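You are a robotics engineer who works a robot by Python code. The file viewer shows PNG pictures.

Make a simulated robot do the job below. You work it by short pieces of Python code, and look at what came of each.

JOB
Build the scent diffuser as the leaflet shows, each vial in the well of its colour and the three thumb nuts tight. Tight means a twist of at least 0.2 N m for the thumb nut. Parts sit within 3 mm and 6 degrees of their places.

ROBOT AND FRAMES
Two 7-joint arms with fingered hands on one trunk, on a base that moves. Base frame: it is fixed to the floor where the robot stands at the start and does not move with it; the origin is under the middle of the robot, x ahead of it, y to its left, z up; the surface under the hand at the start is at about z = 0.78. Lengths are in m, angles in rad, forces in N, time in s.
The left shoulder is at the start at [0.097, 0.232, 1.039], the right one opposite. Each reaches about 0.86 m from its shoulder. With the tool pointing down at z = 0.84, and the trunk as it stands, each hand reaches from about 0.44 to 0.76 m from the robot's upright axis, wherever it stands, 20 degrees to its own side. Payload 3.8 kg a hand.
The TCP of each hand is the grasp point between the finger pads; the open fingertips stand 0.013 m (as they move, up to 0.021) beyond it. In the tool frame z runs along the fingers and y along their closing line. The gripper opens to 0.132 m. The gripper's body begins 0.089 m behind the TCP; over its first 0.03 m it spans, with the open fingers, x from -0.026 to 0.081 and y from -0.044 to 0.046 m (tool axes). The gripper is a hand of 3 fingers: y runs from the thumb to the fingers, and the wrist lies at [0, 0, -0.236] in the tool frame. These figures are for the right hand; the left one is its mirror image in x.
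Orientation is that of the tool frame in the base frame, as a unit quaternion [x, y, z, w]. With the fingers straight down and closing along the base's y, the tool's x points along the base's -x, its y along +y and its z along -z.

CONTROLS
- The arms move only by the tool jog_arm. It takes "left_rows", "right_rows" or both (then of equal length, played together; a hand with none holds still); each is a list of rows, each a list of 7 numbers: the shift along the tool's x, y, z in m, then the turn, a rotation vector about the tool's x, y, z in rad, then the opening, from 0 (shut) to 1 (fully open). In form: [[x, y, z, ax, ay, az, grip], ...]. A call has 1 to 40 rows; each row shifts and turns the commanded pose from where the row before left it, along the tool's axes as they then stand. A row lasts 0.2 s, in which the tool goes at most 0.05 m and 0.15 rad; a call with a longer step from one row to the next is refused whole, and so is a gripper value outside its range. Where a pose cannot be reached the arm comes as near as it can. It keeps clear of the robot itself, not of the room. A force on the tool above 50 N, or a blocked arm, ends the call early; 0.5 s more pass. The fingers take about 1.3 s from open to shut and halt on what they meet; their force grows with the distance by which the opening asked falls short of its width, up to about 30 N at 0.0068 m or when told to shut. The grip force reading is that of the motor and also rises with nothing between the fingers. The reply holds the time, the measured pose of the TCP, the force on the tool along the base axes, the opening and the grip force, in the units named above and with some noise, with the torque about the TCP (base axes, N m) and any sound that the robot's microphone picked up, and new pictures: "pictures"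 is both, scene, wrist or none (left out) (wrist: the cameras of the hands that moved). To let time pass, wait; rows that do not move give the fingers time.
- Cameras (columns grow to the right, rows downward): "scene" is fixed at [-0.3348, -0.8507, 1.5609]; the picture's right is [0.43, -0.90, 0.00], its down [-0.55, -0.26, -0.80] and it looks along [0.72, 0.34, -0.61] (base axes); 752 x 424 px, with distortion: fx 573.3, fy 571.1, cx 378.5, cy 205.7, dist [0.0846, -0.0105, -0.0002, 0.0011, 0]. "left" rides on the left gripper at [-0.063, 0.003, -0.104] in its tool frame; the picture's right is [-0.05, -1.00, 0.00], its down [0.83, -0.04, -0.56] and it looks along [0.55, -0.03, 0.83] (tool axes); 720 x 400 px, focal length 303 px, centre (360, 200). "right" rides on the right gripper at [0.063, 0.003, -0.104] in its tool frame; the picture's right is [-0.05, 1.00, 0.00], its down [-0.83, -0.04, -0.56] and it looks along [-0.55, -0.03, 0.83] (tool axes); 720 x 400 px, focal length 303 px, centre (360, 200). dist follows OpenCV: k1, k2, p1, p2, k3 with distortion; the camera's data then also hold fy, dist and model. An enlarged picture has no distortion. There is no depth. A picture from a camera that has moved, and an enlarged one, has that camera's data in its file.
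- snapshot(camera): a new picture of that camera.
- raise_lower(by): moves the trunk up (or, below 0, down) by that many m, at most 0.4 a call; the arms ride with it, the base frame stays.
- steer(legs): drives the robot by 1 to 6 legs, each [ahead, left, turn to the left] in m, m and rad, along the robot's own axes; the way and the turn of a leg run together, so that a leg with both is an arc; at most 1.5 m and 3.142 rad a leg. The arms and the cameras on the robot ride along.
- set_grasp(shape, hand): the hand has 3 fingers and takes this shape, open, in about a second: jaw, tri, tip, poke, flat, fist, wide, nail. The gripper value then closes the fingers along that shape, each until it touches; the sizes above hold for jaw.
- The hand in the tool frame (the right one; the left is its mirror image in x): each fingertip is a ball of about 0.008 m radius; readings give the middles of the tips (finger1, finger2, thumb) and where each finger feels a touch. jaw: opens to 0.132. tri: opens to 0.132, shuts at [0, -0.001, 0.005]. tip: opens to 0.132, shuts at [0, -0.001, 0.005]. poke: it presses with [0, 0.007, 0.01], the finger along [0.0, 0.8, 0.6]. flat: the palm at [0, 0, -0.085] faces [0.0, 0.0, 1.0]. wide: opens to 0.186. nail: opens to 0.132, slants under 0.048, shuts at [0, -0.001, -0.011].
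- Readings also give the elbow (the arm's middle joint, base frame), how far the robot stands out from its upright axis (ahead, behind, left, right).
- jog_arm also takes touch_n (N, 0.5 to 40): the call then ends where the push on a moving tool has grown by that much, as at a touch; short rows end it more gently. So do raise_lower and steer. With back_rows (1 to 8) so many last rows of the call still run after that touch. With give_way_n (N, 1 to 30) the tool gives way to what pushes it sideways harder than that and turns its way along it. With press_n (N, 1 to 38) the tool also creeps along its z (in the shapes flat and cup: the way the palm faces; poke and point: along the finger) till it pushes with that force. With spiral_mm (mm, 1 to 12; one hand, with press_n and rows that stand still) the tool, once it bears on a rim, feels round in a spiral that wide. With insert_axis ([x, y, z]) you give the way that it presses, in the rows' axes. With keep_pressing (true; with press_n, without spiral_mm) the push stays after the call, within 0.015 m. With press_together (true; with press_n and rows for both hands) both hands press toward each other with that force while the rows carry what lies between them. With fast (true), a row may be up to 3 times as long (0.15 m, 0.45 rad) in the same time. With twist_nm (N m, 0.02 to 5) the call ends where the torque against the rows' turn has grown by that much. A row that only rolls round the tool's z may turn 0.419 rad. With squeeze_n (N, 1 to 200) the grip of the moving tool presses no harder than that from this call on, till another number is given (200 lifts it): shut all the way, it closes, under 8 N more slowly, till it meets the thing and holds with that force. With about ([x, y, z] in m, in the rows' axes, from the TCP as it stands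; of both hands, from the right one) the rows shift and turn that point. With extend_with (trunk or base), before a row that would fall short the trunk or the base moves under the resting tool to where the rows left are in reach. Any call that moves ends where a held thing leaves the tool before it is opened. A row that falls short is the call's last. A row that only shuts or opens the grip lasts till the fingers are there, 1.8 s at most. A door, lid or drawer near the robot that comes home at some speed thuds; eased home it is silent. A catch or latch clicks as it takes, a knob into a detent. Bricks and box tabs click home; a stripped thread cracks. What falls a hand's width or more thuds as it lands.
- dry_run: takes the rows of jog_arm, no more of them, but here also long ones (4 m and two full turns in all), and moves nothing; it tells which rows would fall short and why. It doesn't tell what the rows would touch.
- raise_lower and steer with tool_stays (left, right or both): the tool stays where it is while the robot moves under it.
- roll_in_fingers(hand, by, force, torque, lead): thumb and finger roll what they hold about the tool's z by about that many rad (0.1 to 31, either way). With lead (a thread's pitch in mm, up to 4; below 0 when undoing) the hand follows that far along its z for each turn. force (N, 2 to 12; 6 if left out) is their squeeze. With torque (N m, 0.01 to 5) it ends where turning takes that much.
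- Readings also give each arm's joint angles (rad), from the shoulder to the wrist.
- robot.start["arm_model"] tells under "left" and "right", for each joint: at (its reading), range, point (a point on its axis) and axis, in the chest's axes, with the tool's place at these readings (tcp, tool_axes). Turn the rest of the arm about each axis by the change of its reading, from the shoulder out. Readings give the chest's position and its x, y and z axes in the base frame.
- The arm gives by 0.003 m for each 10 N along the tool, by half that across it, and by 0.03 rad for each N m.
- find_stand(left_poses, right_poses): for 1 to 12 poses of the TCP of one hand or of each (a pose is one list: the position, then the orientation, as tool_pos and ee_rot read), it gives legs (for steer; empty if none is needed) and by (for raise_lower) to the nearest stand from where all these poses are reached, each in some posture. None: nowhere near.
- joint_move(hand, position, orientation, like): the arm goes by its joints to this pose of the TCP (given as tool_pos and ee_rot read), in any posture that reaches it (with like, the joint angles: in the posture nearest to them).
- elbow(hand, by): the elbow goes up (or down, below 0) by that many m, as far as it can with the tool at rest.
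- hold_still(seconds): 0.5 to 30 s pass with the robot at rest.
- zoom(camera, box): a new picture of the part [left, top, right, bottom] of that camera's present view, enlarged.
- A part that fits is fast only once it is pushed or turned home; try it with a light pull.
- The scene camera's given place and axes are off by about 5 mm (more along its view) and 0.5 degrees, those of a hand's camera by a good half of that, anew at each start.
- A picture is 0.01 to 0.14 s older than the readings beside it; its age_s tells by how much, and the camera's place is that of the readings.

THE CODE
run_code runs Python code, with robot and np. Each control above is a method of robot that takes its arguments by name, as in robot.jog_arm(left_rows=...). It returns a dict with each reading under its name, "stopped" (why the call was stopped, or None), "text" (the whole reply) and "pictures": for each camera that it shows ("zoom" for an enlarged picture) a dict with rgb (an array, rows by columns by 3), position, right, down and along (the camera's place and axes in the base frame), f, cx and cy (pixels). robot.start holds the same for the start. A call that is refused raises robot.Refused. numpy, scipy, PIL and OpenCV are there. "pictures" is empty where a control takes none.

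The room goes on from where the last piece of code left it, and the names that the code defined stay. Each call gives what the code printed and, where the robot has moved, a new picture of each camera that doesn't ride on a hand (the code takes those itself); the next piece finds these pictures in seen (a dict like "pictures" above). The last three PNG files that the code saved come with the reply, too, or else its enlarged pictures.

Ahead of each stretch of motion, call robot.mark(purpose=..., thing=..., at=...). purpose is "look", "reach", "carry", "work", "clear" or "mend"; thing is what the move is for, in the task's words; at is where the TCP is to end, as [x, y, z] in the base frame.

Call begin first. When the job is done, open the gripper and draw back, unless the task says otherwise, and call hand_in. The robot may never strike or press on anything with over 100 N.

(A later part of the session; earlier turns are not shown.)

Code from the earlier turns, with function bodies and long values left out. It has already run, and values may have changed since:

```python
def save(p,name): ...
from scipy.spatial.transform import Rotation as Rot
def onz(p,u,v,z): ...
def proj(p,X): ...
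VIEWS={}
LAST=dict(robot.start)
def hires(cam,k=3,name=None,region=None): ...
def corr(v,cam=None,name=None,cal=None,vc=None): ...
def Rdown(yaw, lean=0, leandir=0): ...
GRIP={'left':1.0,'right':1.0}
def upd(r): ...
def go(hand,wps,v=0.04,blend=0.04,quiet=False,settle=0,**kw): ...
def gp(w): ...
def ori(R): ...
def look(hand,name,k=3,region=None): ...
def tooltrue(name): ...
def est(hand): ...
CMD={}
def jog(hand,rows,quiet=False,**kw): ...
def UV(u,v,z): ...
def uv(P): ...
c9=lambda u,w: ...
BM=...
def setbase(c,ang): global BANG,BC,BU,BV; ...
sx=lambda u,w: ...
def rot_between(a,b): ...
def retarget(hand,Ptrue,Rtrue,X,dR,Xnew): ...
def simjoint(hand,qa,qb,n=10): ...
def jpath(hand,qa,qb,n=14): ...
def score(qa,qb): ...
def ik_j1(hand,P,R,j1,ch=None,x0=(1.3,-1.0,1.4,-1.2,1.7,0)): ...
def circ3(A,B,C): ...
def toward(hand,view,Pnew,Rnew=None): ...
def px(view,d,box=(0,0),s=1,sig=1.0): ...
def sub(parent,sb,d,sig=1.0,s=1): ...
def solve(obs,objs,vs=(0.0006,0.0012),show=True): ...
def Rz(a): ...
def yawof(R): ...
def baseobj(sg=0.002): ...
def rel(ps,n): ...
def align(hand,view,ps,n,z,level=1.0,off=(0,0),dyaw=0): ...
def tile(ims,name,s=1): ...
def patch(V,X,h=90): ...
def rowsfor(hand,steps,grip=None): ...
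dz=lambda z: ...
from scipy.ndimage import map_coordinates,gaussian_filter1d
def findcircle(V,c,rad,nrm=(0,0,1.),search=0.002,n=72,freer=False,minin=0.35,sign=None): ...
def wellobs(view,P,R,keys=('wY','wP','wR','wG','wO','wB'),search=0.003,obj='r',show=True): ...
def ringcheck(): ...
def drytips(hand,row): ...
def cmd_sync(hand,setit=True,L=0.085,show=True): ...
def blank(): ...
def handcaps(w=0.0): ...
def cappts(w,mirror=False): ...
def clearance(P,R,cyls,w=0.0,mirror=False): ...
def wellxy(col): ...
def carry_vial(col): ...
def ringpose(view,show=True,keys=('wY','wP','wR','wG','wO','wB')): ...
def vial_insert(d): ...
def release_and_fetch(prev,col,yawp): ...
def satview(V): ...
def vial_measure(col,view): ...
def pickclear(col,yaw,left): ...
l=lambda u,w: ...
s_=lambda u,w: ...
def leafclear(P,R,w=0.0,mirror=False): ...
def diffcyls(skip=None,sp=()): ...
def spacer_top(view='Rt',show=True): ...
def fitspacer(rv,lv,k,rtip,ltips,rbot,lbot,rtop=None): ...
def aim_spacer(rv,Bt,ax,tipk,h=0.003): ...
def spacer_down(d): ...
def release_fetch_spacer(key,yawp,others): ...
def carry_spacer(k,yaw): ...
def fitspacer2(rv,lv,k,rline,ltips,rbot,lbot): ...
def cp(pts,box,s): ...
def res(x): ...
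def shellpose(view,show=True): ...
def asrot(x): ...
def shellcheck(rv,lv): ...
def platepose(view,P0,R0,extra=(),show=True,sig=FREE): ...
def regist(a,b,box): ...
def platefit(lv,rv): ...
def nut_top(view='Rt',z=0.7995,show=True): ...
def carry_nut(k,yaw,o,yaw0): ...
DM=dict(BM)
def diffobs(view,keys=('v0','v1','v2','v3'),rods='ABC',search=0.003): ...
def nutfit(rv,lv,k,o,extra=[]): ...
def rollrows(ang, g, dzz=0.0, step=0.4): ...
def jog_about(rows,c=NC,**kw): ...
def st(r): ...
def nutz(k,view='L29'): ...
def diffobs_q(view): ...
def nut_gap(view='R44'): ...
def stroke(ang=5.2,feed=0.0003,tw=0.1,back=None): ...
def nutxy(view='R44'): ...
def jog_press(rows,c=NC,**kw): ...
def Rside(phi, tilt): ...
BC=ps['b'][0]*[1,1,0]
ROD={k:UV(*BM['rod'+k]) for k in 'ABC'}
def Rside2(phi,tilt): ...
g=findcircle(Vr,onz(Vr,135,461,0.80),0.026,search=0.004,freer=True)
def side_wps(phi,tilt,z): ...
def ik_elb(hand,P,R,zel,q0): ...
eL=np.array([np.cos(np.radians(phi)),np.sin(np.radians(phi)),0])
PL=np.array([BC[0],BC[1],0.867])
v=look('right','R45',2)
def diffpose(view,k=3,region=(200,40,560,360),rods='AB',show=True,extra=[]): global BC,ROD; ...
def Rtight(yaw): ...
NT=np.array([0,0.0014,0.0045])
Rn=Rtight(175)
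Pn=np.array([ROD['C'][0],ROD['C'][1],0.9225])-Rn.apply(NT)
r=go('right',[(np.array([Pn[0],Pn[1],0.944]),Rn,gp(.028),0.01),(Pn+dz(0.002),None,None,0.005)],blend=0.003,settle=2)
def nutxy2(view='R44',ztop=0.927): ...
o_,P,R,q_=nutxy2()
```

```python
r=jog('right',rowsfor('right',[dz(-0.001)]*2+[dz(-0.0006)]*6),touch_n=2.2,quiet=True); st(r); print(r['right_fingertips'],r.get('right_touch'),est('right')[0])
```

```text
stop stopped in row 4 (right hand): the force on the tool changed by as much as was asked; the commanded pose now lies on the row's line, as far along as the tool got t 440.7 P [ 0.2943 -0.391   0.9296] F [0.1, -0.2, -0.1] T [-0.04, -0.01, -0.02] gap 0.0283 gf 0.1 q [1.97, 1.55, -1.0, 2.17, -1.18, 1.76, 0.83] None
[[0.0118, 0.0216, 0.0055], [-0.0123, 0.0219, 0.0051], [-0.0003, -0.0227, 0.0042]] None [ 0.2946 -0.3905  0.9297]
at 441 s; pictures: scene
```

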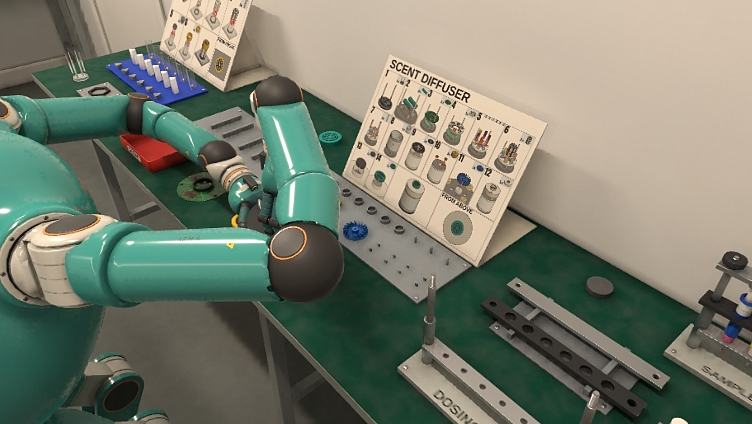

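```python
cmd_sync('right')
r=jog('right',rowsfor('right',[dz(-0.0012)]*3+[dz(0)]*2),quiet=True); st(r); print(r['right_fingertips'],r.get('right_touch'),r.get('right_mean force'))
o_,P,R,q_=nutxy2(); print(o_,P,CMD['right'][0],q_); save(VIEWS['R44'],'z1.png')
```

```text
cmd [ 0.2956 -0.3904  0.9281] yaw 175.02 z [-0.0348  0.0038 -0.9994] n 13 res 0.32 | was [ 0.2946 -0.3905  0.9297] yaw 175.09 z [-0.0298  0.0027 -0.9996]
stop None t 441.8 P [ 0.2967 -0.3905  0.9278] F [-0.2, -1.4, 7.4] T [-0.04, -0.19, 0.0] gap 0.0288 gf 0.1 q [1.96, 1.55, -0.99, 2.17, -1.19, 1.75, 0.83] None
[[0.0118, 0.0216, 0.0055], [-0.0123, 0.0219, 0.0051], [-0.0005, -0.0219, 0.0034]] None [0.7, -0.78, 7.88]
[0.0004 0.0025 0.0046] [ 0.2966 -0.3903  0.9278] [ 0.2956 -0.3904  0.9245] 0.875
at 442 s; pictures: scene, z1.png
```

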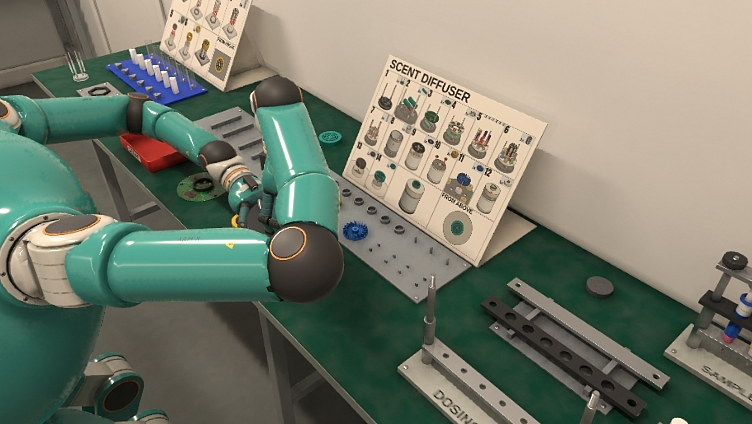

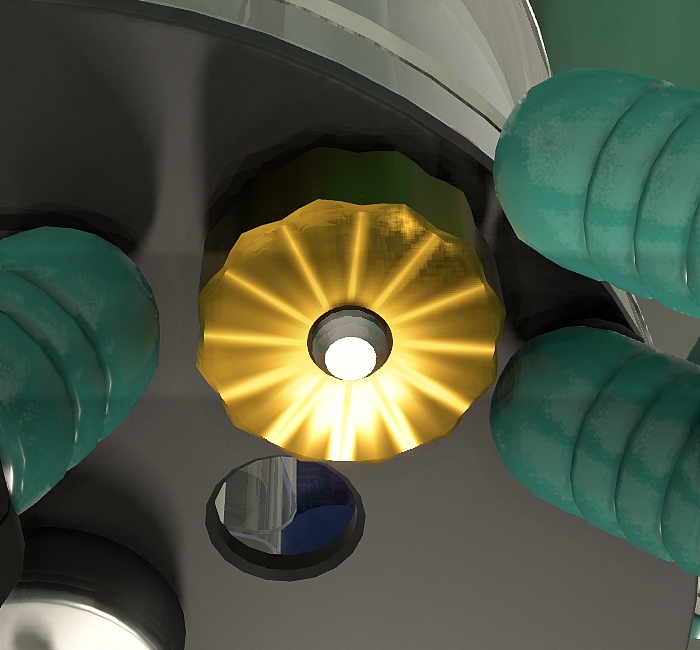

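```python
Rn=Rtight(84); Pn=np.array([ROD['C'][0],ROD['C'][1],0.9225])-Rn.apply(NT); Pc,Rc=CMD['right']
r=go('right',[(Pc+dz(0.0075),None,None,0.004),(Pn+dz(0.005),Rn,None),(Pn+dz(0.001),None,None,0.002)],blend=0,settle=2); print(r['right_fingertips'],r.get('right_touch'),r.get('right_mean force'))
o_,P,R,q_=nutxy2(); print(o_,P,CMD['right'][0],q_); save(VIEWS['R44'],'z1.png')
```

```text
stopped: None | t 445.7
 right P [ 0.2937 -0.3897  0.9279] yaw 83.9 zaxis [ 0.004  0.03  -1.   ] F [0.3, -0.6, 3.3] T [0.01, -0.03, -0.01] gap 0.0287 gf 0.1 q [2.04, 1.61, -1.09, 2.19, -1.17, 1.68, 2.38]
 note: right joints allow a turn about the tool's z of: [0.524, -5.411]
[[0.0118, 0.0216, 0.0055], [-0.0123, 0.0219, 0.0051], [0.0004, -0.0229, 0.0042]] None [0.85, -0.01, 1.85]
[-0.0004  0.0014  0.0045] [ 0.2937 -0.3902  0.9279] [ 0.2937 -0.3917  0.9279] 1.0
at 446 s; pictures: scene, z1.png
```

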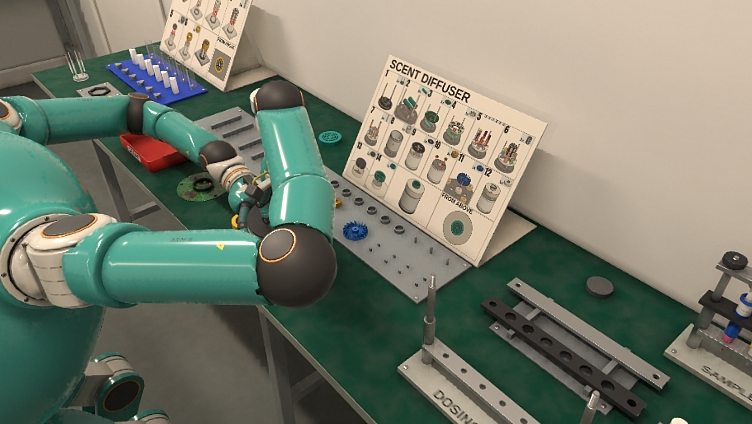

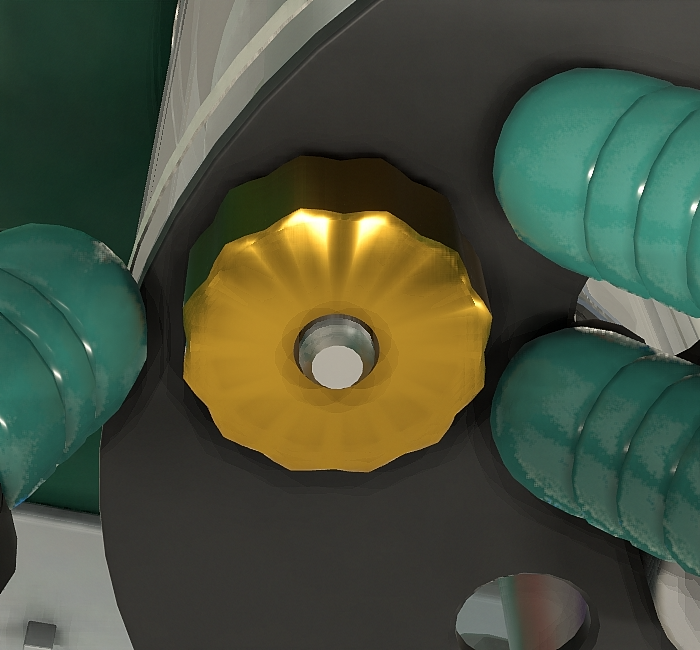

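```python
robot.mark(purpose='work',thing='thumb nut',at=CMD['right'][0].tolist())
G=gp(.009)
r=jog('right',[[0]*6+[G]]*4,squeeze_n=200,quiet=True); st(r); print(r['right_fingertips'],r.get('right_touch'),r.get('right_mean force'),r['left_force'])
o_,P,R,q_=nutxy2(); print(o_,P,q_); save(VIEWS['R44'],'z1.png')
```

```text
stop None t 447.4 P [ 0.2936 -0.392   0.9284] F [-0.6, -3.2, 4.5] T [0.0, -0.02, -0.01] gap 0.0122 gf 16.0 q [2.04, 1.61, -1.09, 2.19, -1.17, 1.68, 2.38] None
[[0.0114, 0.0093, 0.0044], [-0.0117, 0.012, 0.0047], [0.0, -0.0125, 0.0024]] [[0.0089, 0.0092, 0.0057], [-0.0104, 0.0109, 0.0034], [-0.0004, -0.0079, 0.0029]] [-0.58, -1.41, 3.74] [1.0, 3.1, -0.6]
[-0.0009  0.0032  0.0046] [ 0.2939 -0.3924  0.9284] 1.0
at 447 s; pictures: scene, z1.png
```

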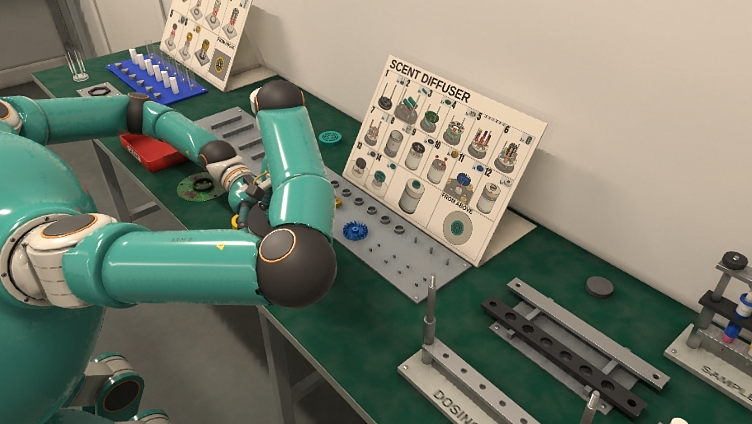

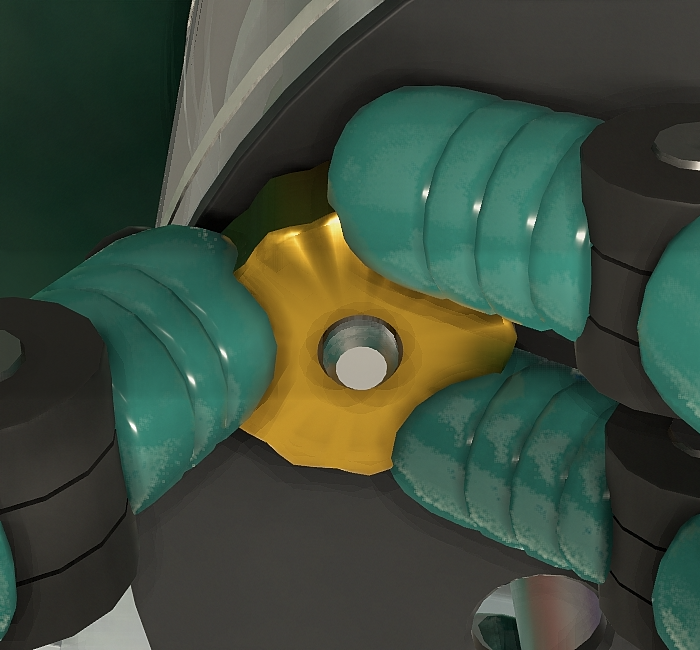

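```python
def twist(n,step=0.03,tw=0.3,c=None,dzz=0.0):
    R=CMD['right'][1]; rv=R.inv().apply([0,0,-step]); G=GRIP['right']; sh=R.inv().apply([0,0,dzz/n])
    c=NT if c is None else c
    r=jog_about([[*map(float,sh),*map(float,rv),G]]*n,c=c,twist_nm=tw); st(r)
    print(r['right_fingertips'],r.get('right_touch'),'left',r['left_force'],r['left_wrist_torque'],ori(CMD['right'][1])); return r
r=twist(12,c=np.array([-0.0005,0.0025,0.0045]),dzz=0.0005)
o_,P,R,q_=nutxy2(); print(o_,P,q_); save(VIEWS['R44'],'z1.png')
```

```text
stop None t 450.6 P [ 0.2907 -0.3904  0.928 ] F [-2.5, -0.7, 3.3] T [-0.01, 0.0, 0.12] gap 0.0112 gf 9.0 q [2.05, 1.62, -1.09, 2.21, -1.17, 1.67, 2.74] None
[[0.0121, 0.0062, 0.0019], [-0.0121, 0.0162, 0.0052], [0.0004, -0.0133, 0.0031]] [[0.0076, 0.0049, 0.0062], [-0.0107, 0.0118, 0.0062], [-0.0012, -0.0097, 0.0024]] left [3.1, 1.9, -0.3] [0.02, 0.09, -0.09] yaw 63.37 z [ 0.0156  0.0312 -0.9994]
[-0.0015  0.0026  0.0046] [ 0.291  -0.3904  0.9289] 0.3611111111111111
at 451 s; pictures: scene, z1.png
```

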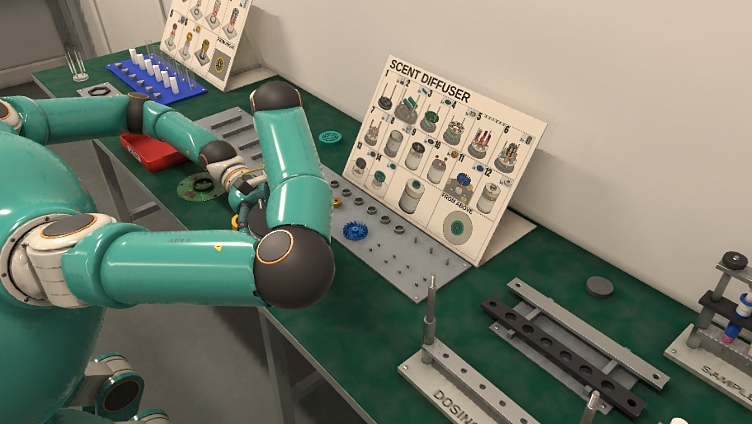

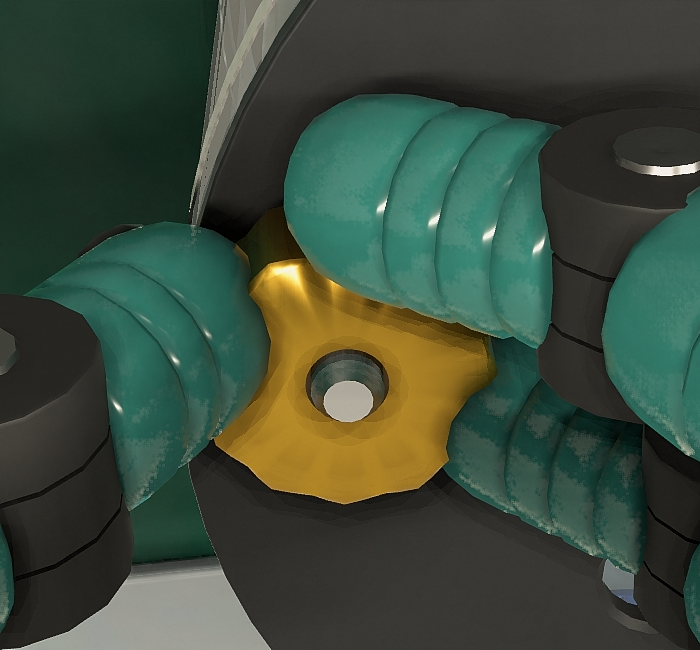

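```python
r=jog('right',[[0,0,-0.0007,0,0,0,gp(.02)],[0,0,-0.0007,0,0,0,gp(.033)],[0]*6+[gp(.033)]],quiet=True); st(r)
ND=np.array([-0.0062,0.0015,0.0045])
o_,P,R,q_=nutxy2(); Xn=P+R.apply(o_); print(o_,Xn,q_,ROD['C'])
cmd_sync('right'); Pc,Rc=CMD['right']
def Rtight(yaw,a=-3): return Rdown(yaw)*Rot.from_rotvec([np.radians(a),0,0])
Rn=Rtight(102); Pn=np.array([Xn[0],Xn[1],0.9238])-Rn.apply(ND)
robot.mark(purpose='mend',thing='thumb nut',at=Pn.tolist())
r=go('right',[(Pn+dz(0.002),Rn,None,0.004),(Pn,None,None,0.002)],blend=0,settle=2); print(r['right_fingertips'],r.get('right_touch'),r.get('right_mean force'))
NT=ND.copy(); o_,P,R,q_=nutxy2(); print(o_,P,CMD['right'][0],q_); save(VIEWS['R44'],'z1.png')
```

```text
stop None t 453.1 P [ 0.2917 -0.3902  0.9291] F [-0.1, -1.1, -0.2] T [-0.01, -0.02, 0.02] gap 0.0321 gf 0.0 q [2.05, 1.62, -1.09, 2.2, -1.17, 1.67, 2.74] None
[-0.003   0.0018  0.0046] [ 0.2957 -0.3903  0.9253] 1.0 [ 0.2939 -0.3902  0.9293]
cmd [ 0.2928 -0.391   0.9291] yaw 63.26 z [ 0.0158  0.0291 -0.9995] n 13 res 0.32 | was [ 0.2928 -0.3913  0.9298] yaw 63.37 z [ 0.0156  0.0312 -0.9994]
stopped: None | t 455.0
 right P [ 0.2901 -0.3931  0.9272] yaw 101.9 zaxis [-0.016  0.055 -0.998] F [0.7, 0.0, 0.9] T [0.0, -0.03, -0.01] gap 0.0319 gf 0.0 q [1.98, 1.61, -1.02, 2.18, -1.15, 1.7, 2.06]
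 note: right joints allow a turn about the tool's z of: [0.873, -5.061]
[[0.0115, 0.025, 0.0047], [-0.0121, 0.025, 0.0048], [0.0006, -0.0253, 0.0042]] None [0.52, 0.05, 0.18]
[-0.0059  0.0007  0.0045] [ 0.2899 -0.3932  0.9277] [ 0.29   -0.3933  0.9282] 1.0
at 455 s; pictures: scene, z1.png
```

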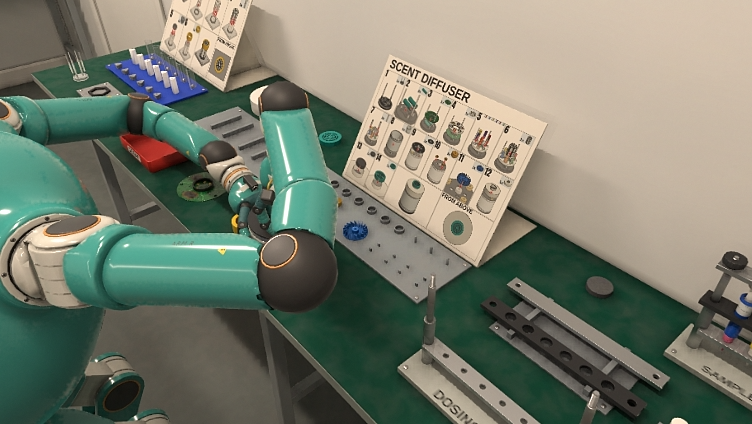

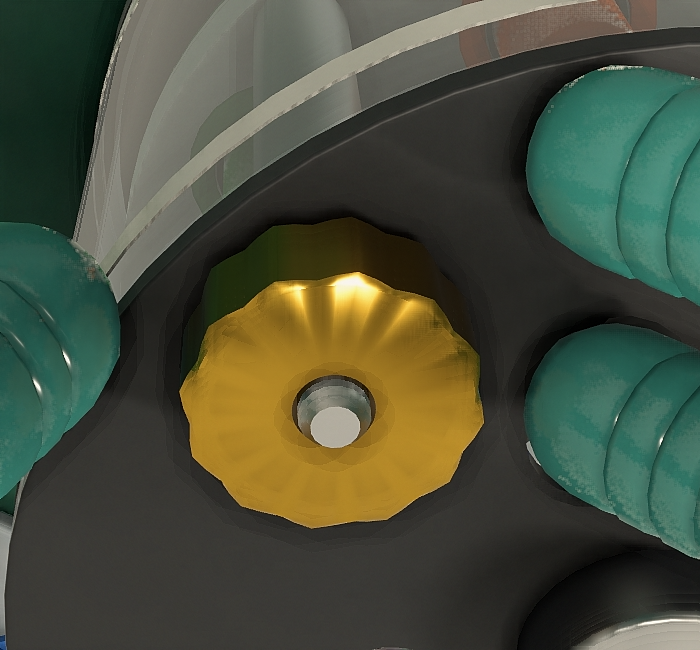

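```python
def nutangle(view='R44'):
    """phase (deg, mod 30) of the nut's flutes in the base frame, and of the diffuser, from the outline's near half"""
    V=corr(view); P,R=tooltrue(view); c0=P+R.apply(NT); c0[2]=0.9293
    g=findcircle(V,c0,0.00195,search=0.004,minin=0.5); c=g[0].copy(); c[2]=0.9269
    th=np.radians(np.arange(0,360,1.0)); rr=np.linspace(0.0100,0.0135,71)
    X=c+np.stack([np.outer(np.cos(th),rr),np.outer(np.sin(th),rr),np.zeros((360,71))],-1); U=proj(V,X.reshape(-1,3))
    I=np.stack([map_coordinates(V['rgb'][...,k].astype(float),[U[:,1],U[:,0]],order=1,mode='nearest') for k in range(3)],-1).reshape(360,71,3)
    gold=(I[...,0]-I[...,2]>45)&(I[...,0]>I[...,1]*1.05)&(I[...,0]>95); r=rr[0]+gold.sum(1)*(rr[1]-rr[0])
    dark=(I[:,-4:,:].max(2).max(1)<90)&(np.abs(I[:,-4:,0]-I[:,-4:,2]).max(1)<14); ok=(r>0.0107)&(r<0.0131)&dark
    A=np.stack([np.ones(360),np.cos(th),np.sin(th),np.cos(12*th),np.sin(12*th)],1)[ok]; s=np.linalg.lstsq(A,r[ok],rcond=None)[0]
    return round(float(np.degrees(np.arctan2(s[4],s[3]))/12%30),1),round(float(np.hypot(s[3],s[4])*1000),2),int(ok.sum())
print(nutangle())
robot.mark(purpose='work',thing='thumb nut',at=CMD['right'][0].tolist())
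G=gp(.004)
r=jog('right',[[0,-0.0005,0.0004,0,0,0,gp(.027)]]+[[0]*6+[G]]*3,squeeze_n=16,quiet=True); st(r); print(r['right_fingertips'],r.get('right_touch'),r.get('right_mean force'),r['left_force'])
o_,P,R,q_=nutxy2(); print(o_,P,q_,nutangle()); save(VIEWS['R44'],'z1.png')
```

```text
(28.7, 0.27, 268)
stop None t 456.7 P [ 0.2893 -0.3912  0.9277] F [-2.5, 3.4, 4.2] T [0.13, -0.02, 0.09] gap 0.017 gf 0.1 q [1.98, 1.62, -1.02, 2.18, -1.14, 1.69, 2.05] None
[[0.0125, 0.0111, 0.005], [-0.0122, 0.0174, 0.0063], [-0.0004, -0.021, 0.0031]] None [-1.61, 3.1, 4.19] [1.1, -0.5, 0.2]
Traceback (most recent call last):
  File "code205", line 17, in <module>
    o_,P,R,q_=nutxy2(); print(o_,P,q_,nutangle()); save(VIEWS['R44'],'z1.png')
              ~~~~~~^^
  File "code198", line 9, in nutxy2
    g=findcircle(V,c0,0.00195,search=0.004,minin=0.5); X=g[0].copy(); X[2]=P[2]-0.0045
                                                         ~^^^
TypeError: 'NoneType' object is not subscriptable
at 457 s; pictures: scene, 2271_zoom.png, 2272_zoom.png
```

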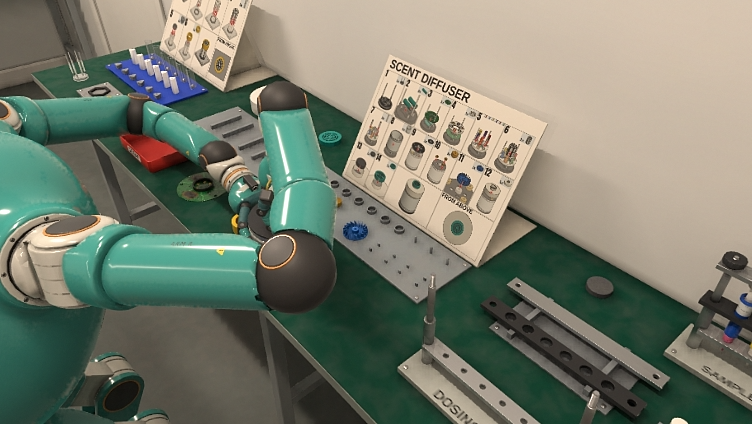

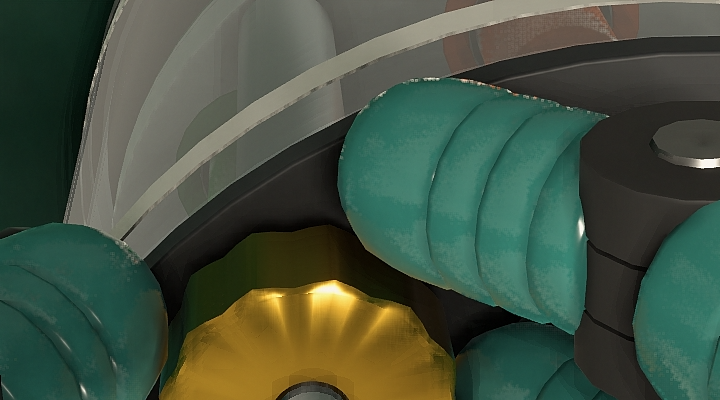

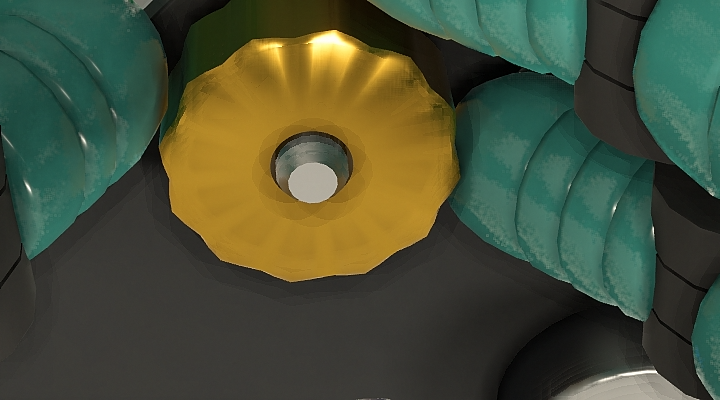

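```python
r=jog('right',[[0,0,-0.0011,0,0,0,G]]+[[0]*6+[G]]*5,squeeze_n=16,quiet=True); st(r); print(r['right_fingertips'],r.get('right_touch'),r.get('right_mean force'),r['left_force'])
v=look('right','R44',5,(290,120,430,250)); save(v,'z1.png'); print(tooltrue('R44')[0])
```

```text
stop None t 458.4 P [ 0.2847 -0.3946  0.9296] F [-11.7, -3.6, 7.0] T [-0.11, 0.07, 0.02] gap 0.0042 gf 7.3 q [1.98, 1.62, -1.02, 2.18, -1.14, 1.71, 2.06] None
[[0.0125, -0.0039, 0.0011], [-0.0123, 0.0102, 0.0047], [-0.0002, -0.0061, 0.0002]] [None, [-0.0119, 0.0072, 0.005], [-0.0036, -0.0062, 0.009]] [-6.78, -2.59, 4.13] [4.5, 1.3, 0.4]
[ 0.2854 -0.3945  0.93  ]
at 458 s; pictures: scene, z1.png
```

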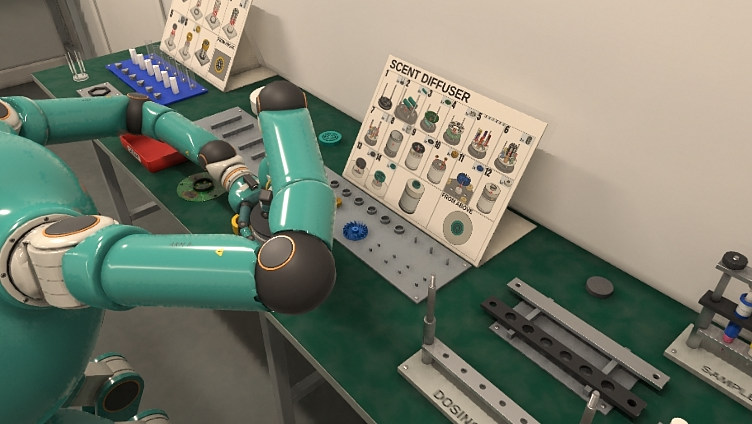

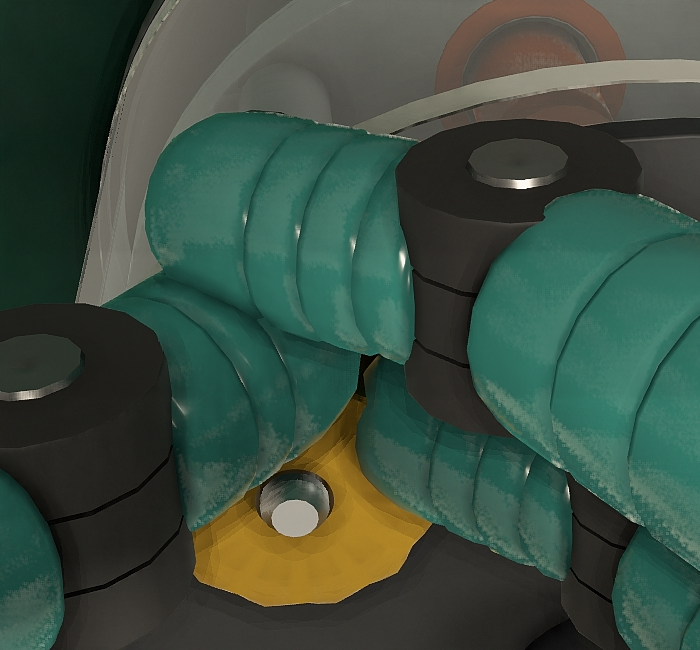

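```python
robot.mark(purpose='mend',thing='thumb nut',at=(CMD['right'][0]+dz(0.004)).tolist())
r=jog('right',[[0,0,-0.0015,0,0,0,gp(.012)],[0,0,-0.0015,0,0,0,gp(.022)],[0,0,-0.001,0,0,0,gp(.034)],[0]*6+[gp(.034)],[0]*6+[gp(.034)]],quiet=True,squeeze_n=200); st(r); print(r['right_fingertips'],r.get('right_touch'),r['left_force'],r['left_finger_force'],r.get('left_touch'))
o_,P,R,q_=nutxy2(); print(o_,P,P+R.apply(o_),q_,nutangle()); save(VIEWS['R44'],'z1.png')
v=look('right','R45',2); save(v,'z2.png'); v=look('left','L31',2); save(v,'z3.png')
```

```text
stop None t 459.9 P [ 0.2908 -0.3947  0.933 ] F [0.7, 0.0, 0.1] T [0.01, -0.01, -0.01] gap 0.0338 gf 0.1 q [1.99, 1.62, -1.01, 2.17, -1.14, 1.71, 2.06] None
[[0.0127, 0.0253, 0.0048], [-0.0121, 0.0253, 0.0054], [0.0001, -0.0266, 0.0036]] None [2.8, 0.6, -0.7] 14.1 [[-0.012, 0.0606, 0.0033], [0.0111, 0.0599, 0.0047], [0.0, -0.0688, -0.0076]]
[-0.0034  0.0026  0.0046] [ 0.2902 -0.3942  0.9331] [ 0.293  -0.3907  0.9286] 0.6666666666666666 (18.4, 370.51, 5)
at 460 s; pictures: scene, z1.png, z2.png, z3.png
```

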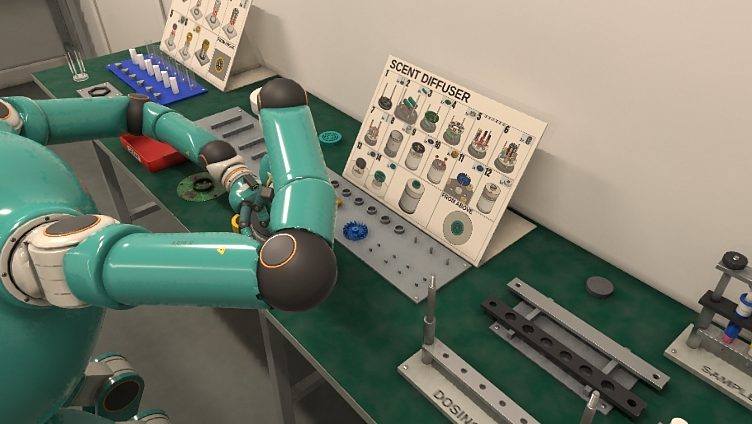

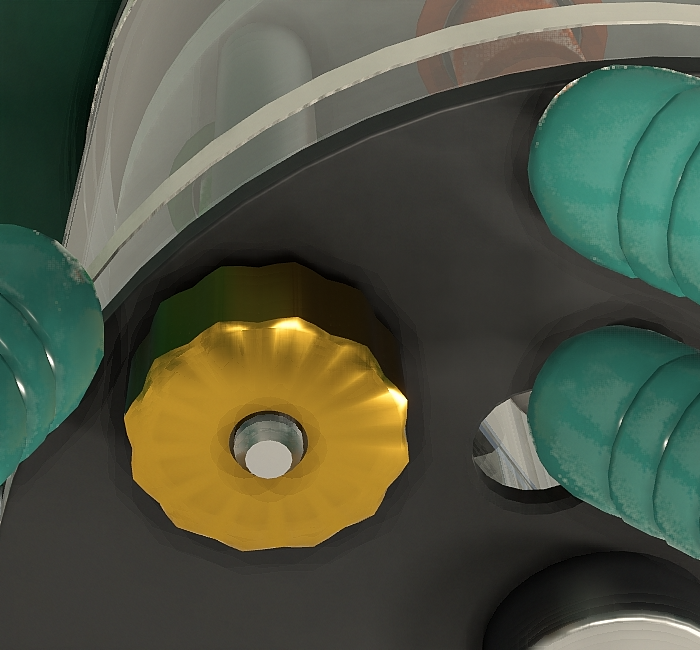

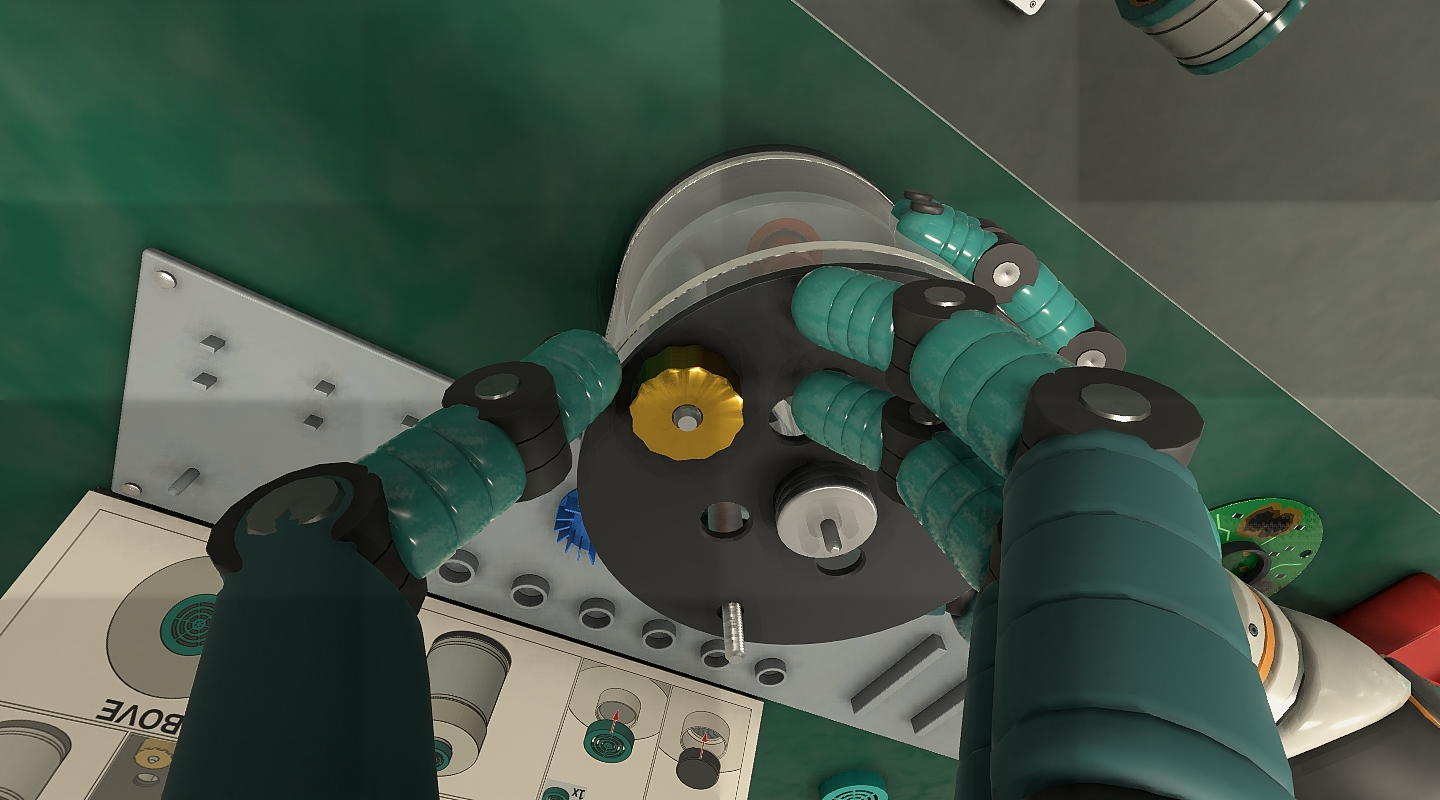

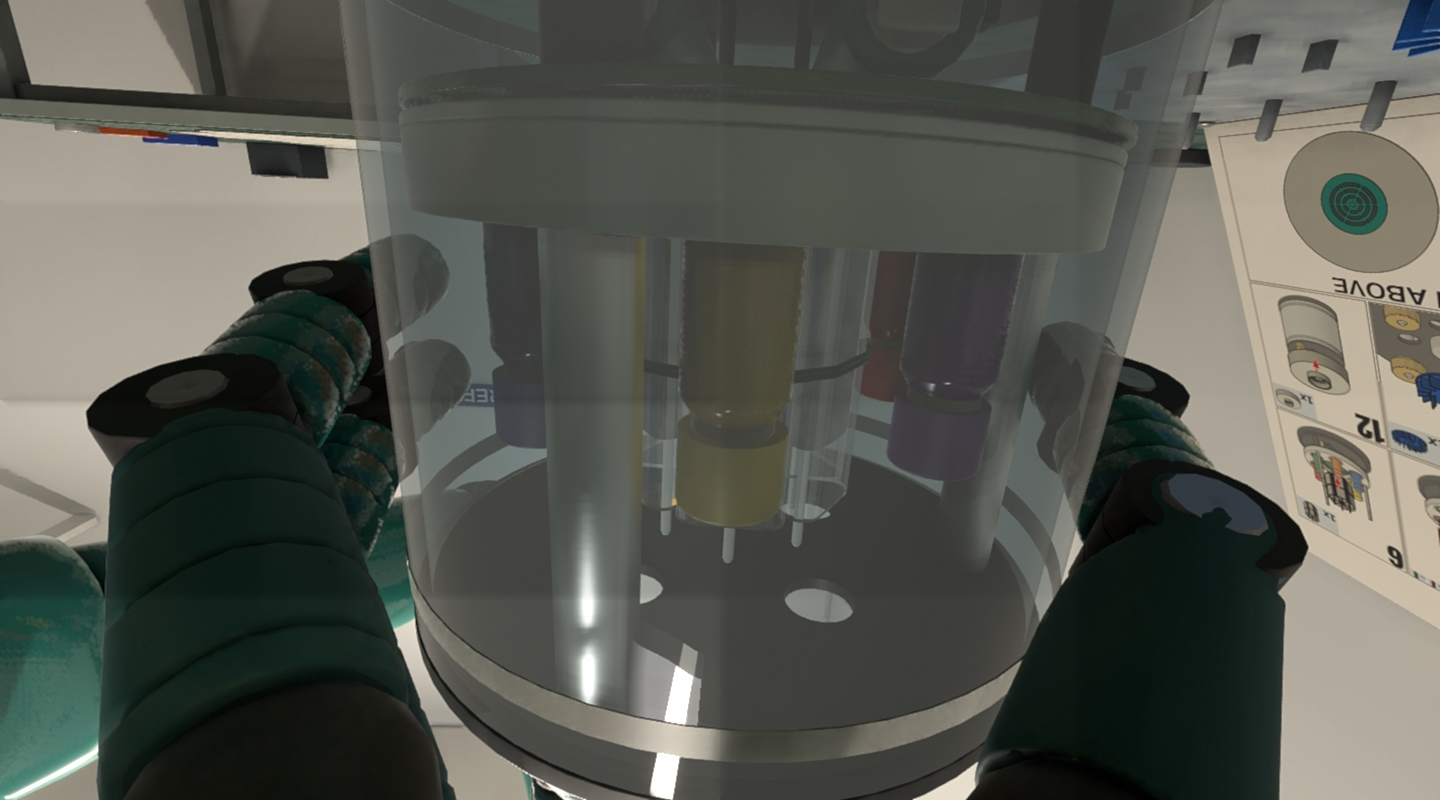

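```python
import inspect
blank()
```

```text
at 460 s; pictures: z0.png
```

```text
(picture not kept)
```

```python
r=robot.snapshot(camera='right'); from PIL import Image
Image.fromarray(r['pictures']['right']['rgb']).resize((1440,800),Image.LANCZOS).save('a1.png')
r2=robot.snapshot(camera='left'); Image.fromarray(r2['pictures']['left']['rgb']).resize((1440,800),Image.LANCZOS).save('a2.png')
r3=robot.zoom(camera='right',box=[290,110,440,260]); Image.fromarray(r3['pictures']['zoom']['rgb']).save('a3.png')
print(r['text'])
```

```text
taken
at 460 s; pictures: a1.png, a2.png, a3.png
```

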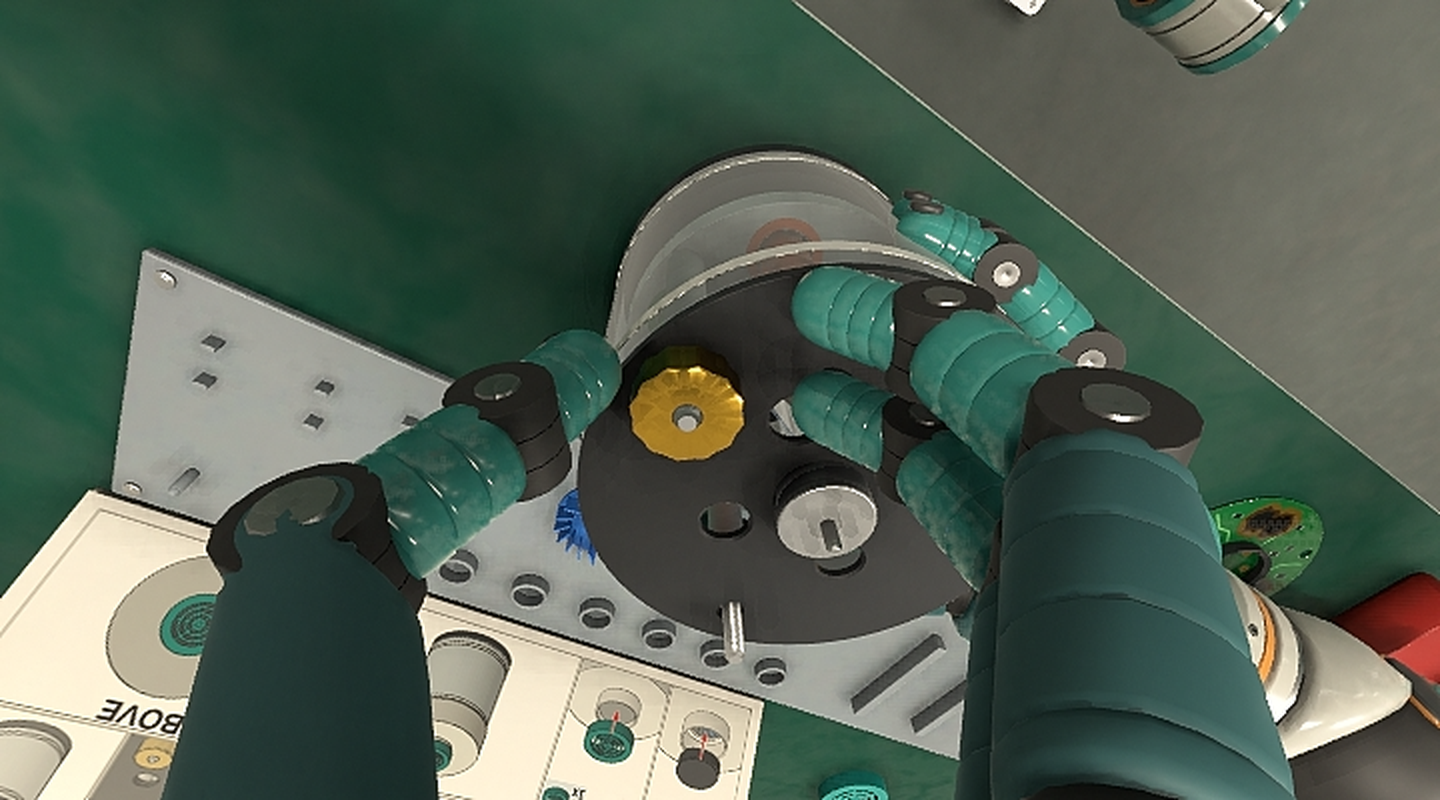

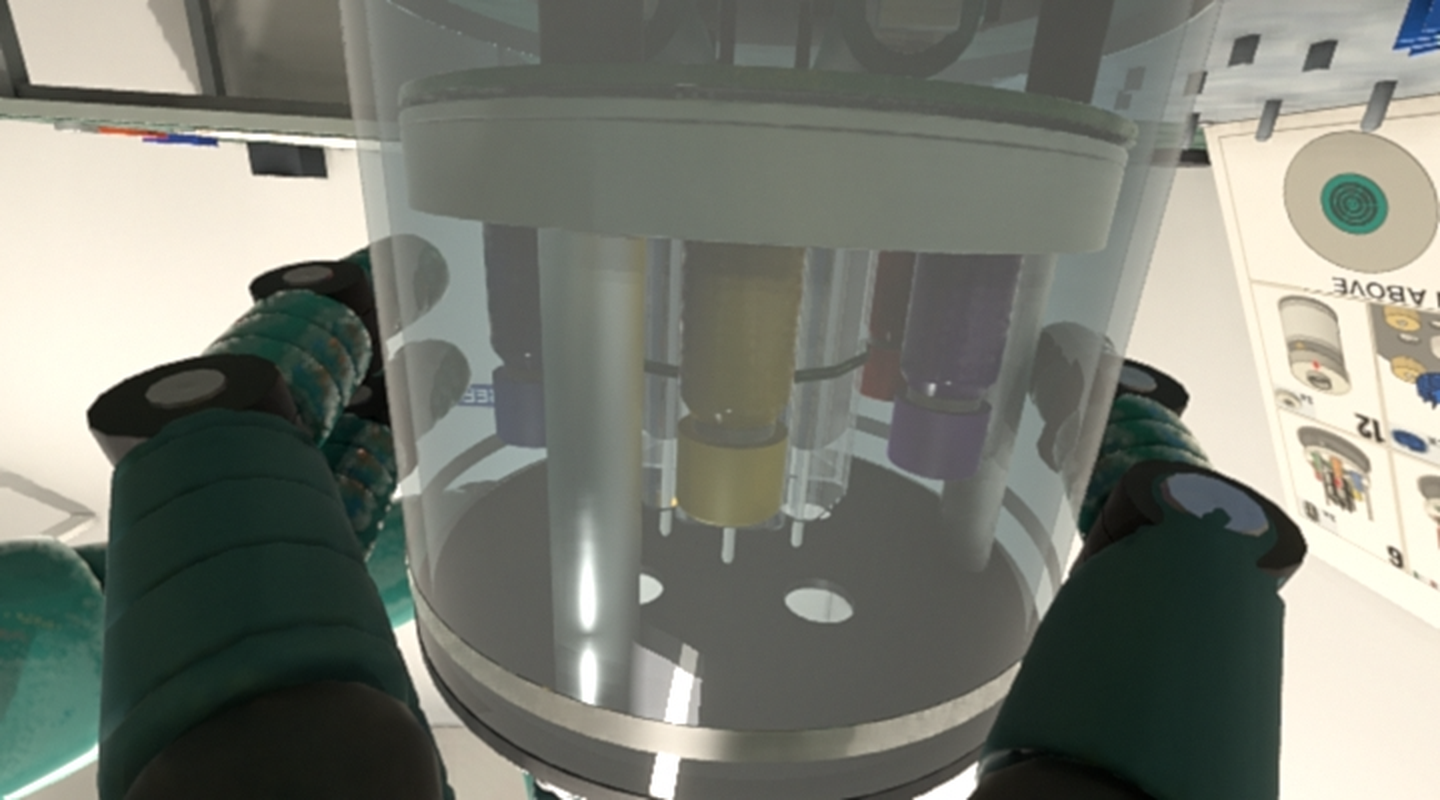

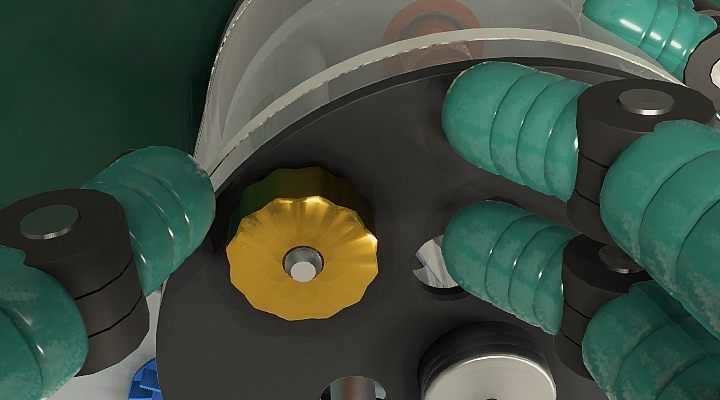

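```python
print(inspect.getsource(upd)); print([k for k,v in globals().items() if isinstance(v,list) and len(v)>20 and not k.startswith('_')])
NT=np.array([0,0.0014,0.0045])
look('right','R46',5,(290,120,440,300)); V=corr('R46'); P,R=tooltrue('R46')
c0=onz(V,(343,211),0.9293) if True else None
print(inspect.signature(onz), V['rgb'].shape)
print(LAST['right_fingertips'],LAST['right_tool_pos'],LAST['left_force'],LAST['left_finger_force'],LAST['left_finger_gap'])
blank()
```

```text
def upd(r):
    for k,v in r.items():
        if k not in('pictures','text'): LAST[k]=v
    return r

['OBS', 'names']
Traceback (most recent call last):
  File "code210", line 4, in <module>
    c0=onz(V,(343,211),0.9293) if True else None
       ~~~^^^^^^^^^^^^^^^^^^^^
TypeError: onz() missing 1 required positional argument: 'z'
at 460 s; pictures: 2311_zoom.png, 2312_zoom.png, 2313_zoom.png
```

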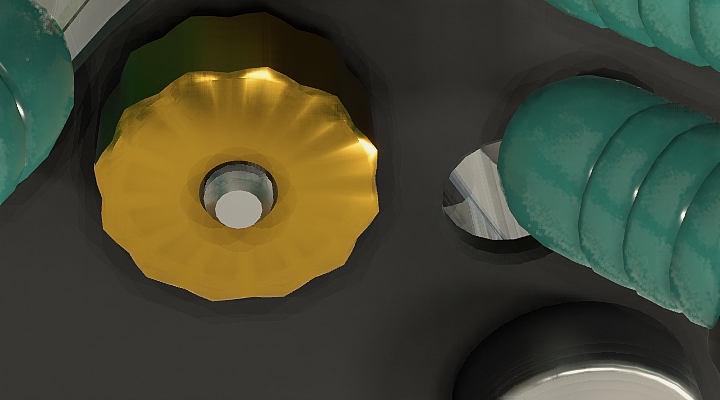

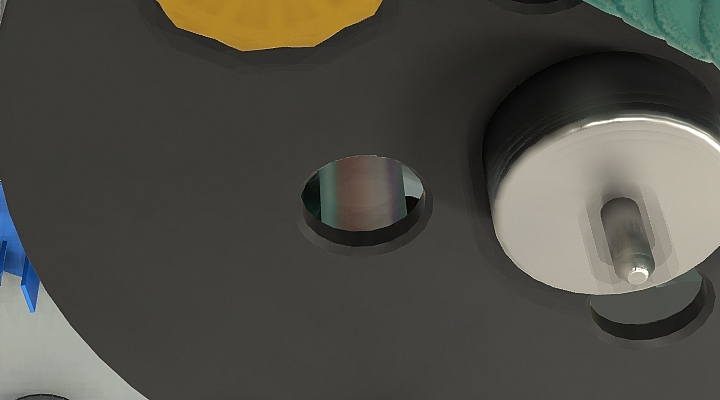

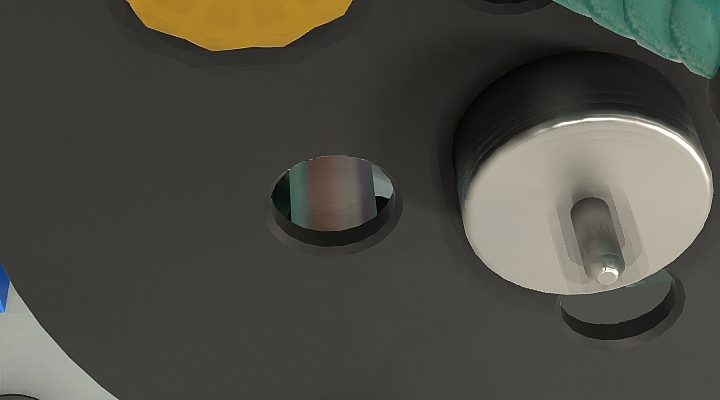

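```python
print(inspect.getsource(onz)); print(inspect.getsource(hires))
V=corr('R46'); P,R=tooltrue('R46'); print(V['rgb'].shape,V['cx'],V['cy'],V['f'])
c0=onz(V,343.7*5+2,211.2*5+2,0.9293); print(c0)
g=findcircle(V,c0,0.00195,search=0.002,minin=0.5); print(g, R.inv().apply(g[0]-P),P,ori(R))
print('ROD C old',ROD['C'])
print(LAST['right_fingertips'],LAST['right_tool_pos'],LAST['left_force'],LAST['left_finger_force'],LAST['left_finger_gap'])
blank()
```

```text
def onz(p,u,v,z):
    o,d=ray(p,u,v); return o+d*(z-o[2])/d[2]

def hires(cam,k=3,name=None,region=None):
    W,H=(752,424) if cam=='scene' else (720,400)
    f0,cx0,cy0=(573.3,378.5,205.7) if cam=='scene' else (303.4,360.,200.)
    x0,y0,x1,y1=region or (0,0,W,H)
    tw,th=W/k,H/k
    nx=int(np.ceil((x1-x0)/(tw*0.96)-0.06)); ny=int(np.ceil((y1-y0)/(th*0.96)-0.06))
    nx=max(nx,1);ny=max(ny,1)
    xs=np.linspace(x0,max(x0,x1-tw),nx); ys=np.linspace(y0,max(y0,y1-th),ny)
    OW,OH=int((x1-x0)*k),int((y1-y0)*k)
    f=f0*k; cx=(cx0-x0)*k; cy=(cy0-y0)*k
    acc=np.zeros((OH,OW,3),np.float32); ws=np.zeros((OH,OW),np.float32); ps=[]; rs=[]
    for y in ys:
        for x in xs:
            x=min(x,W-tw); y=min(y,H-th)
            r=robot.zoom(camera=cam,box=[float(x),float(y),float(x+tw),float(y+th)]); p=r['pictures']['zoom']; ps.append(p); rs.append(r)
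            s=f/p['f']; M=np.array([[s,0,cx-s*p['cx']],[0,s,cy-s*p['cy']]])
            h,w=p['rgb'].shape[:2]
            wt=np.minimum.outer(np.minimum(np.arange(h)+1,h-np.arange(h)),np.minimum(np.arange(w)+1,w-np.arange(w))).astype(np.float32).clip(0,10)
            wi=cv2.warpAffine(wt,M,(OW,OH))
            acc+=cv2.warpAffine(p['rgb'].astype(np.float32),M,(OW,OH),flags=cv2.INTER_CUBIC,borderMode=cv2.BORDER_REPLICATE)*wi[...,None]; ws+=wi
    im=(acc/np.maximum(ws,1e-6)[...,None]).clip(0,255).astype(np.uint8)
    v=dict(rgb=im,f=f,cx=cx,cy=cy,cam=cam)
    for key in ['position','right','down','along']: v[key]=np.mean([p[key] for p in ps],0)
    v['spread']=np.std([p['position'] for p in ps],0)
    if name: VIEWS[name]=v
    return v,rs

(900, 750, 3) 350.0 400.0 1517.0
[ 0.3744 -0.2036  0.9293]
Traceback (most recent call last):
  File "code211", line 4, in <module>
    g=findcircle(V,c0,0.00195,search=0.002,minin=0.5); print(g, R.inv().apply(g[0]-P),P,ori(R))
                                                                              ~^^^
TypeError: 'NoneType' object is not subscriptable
at 460 s; pictures: none, as the robot has not moved
```

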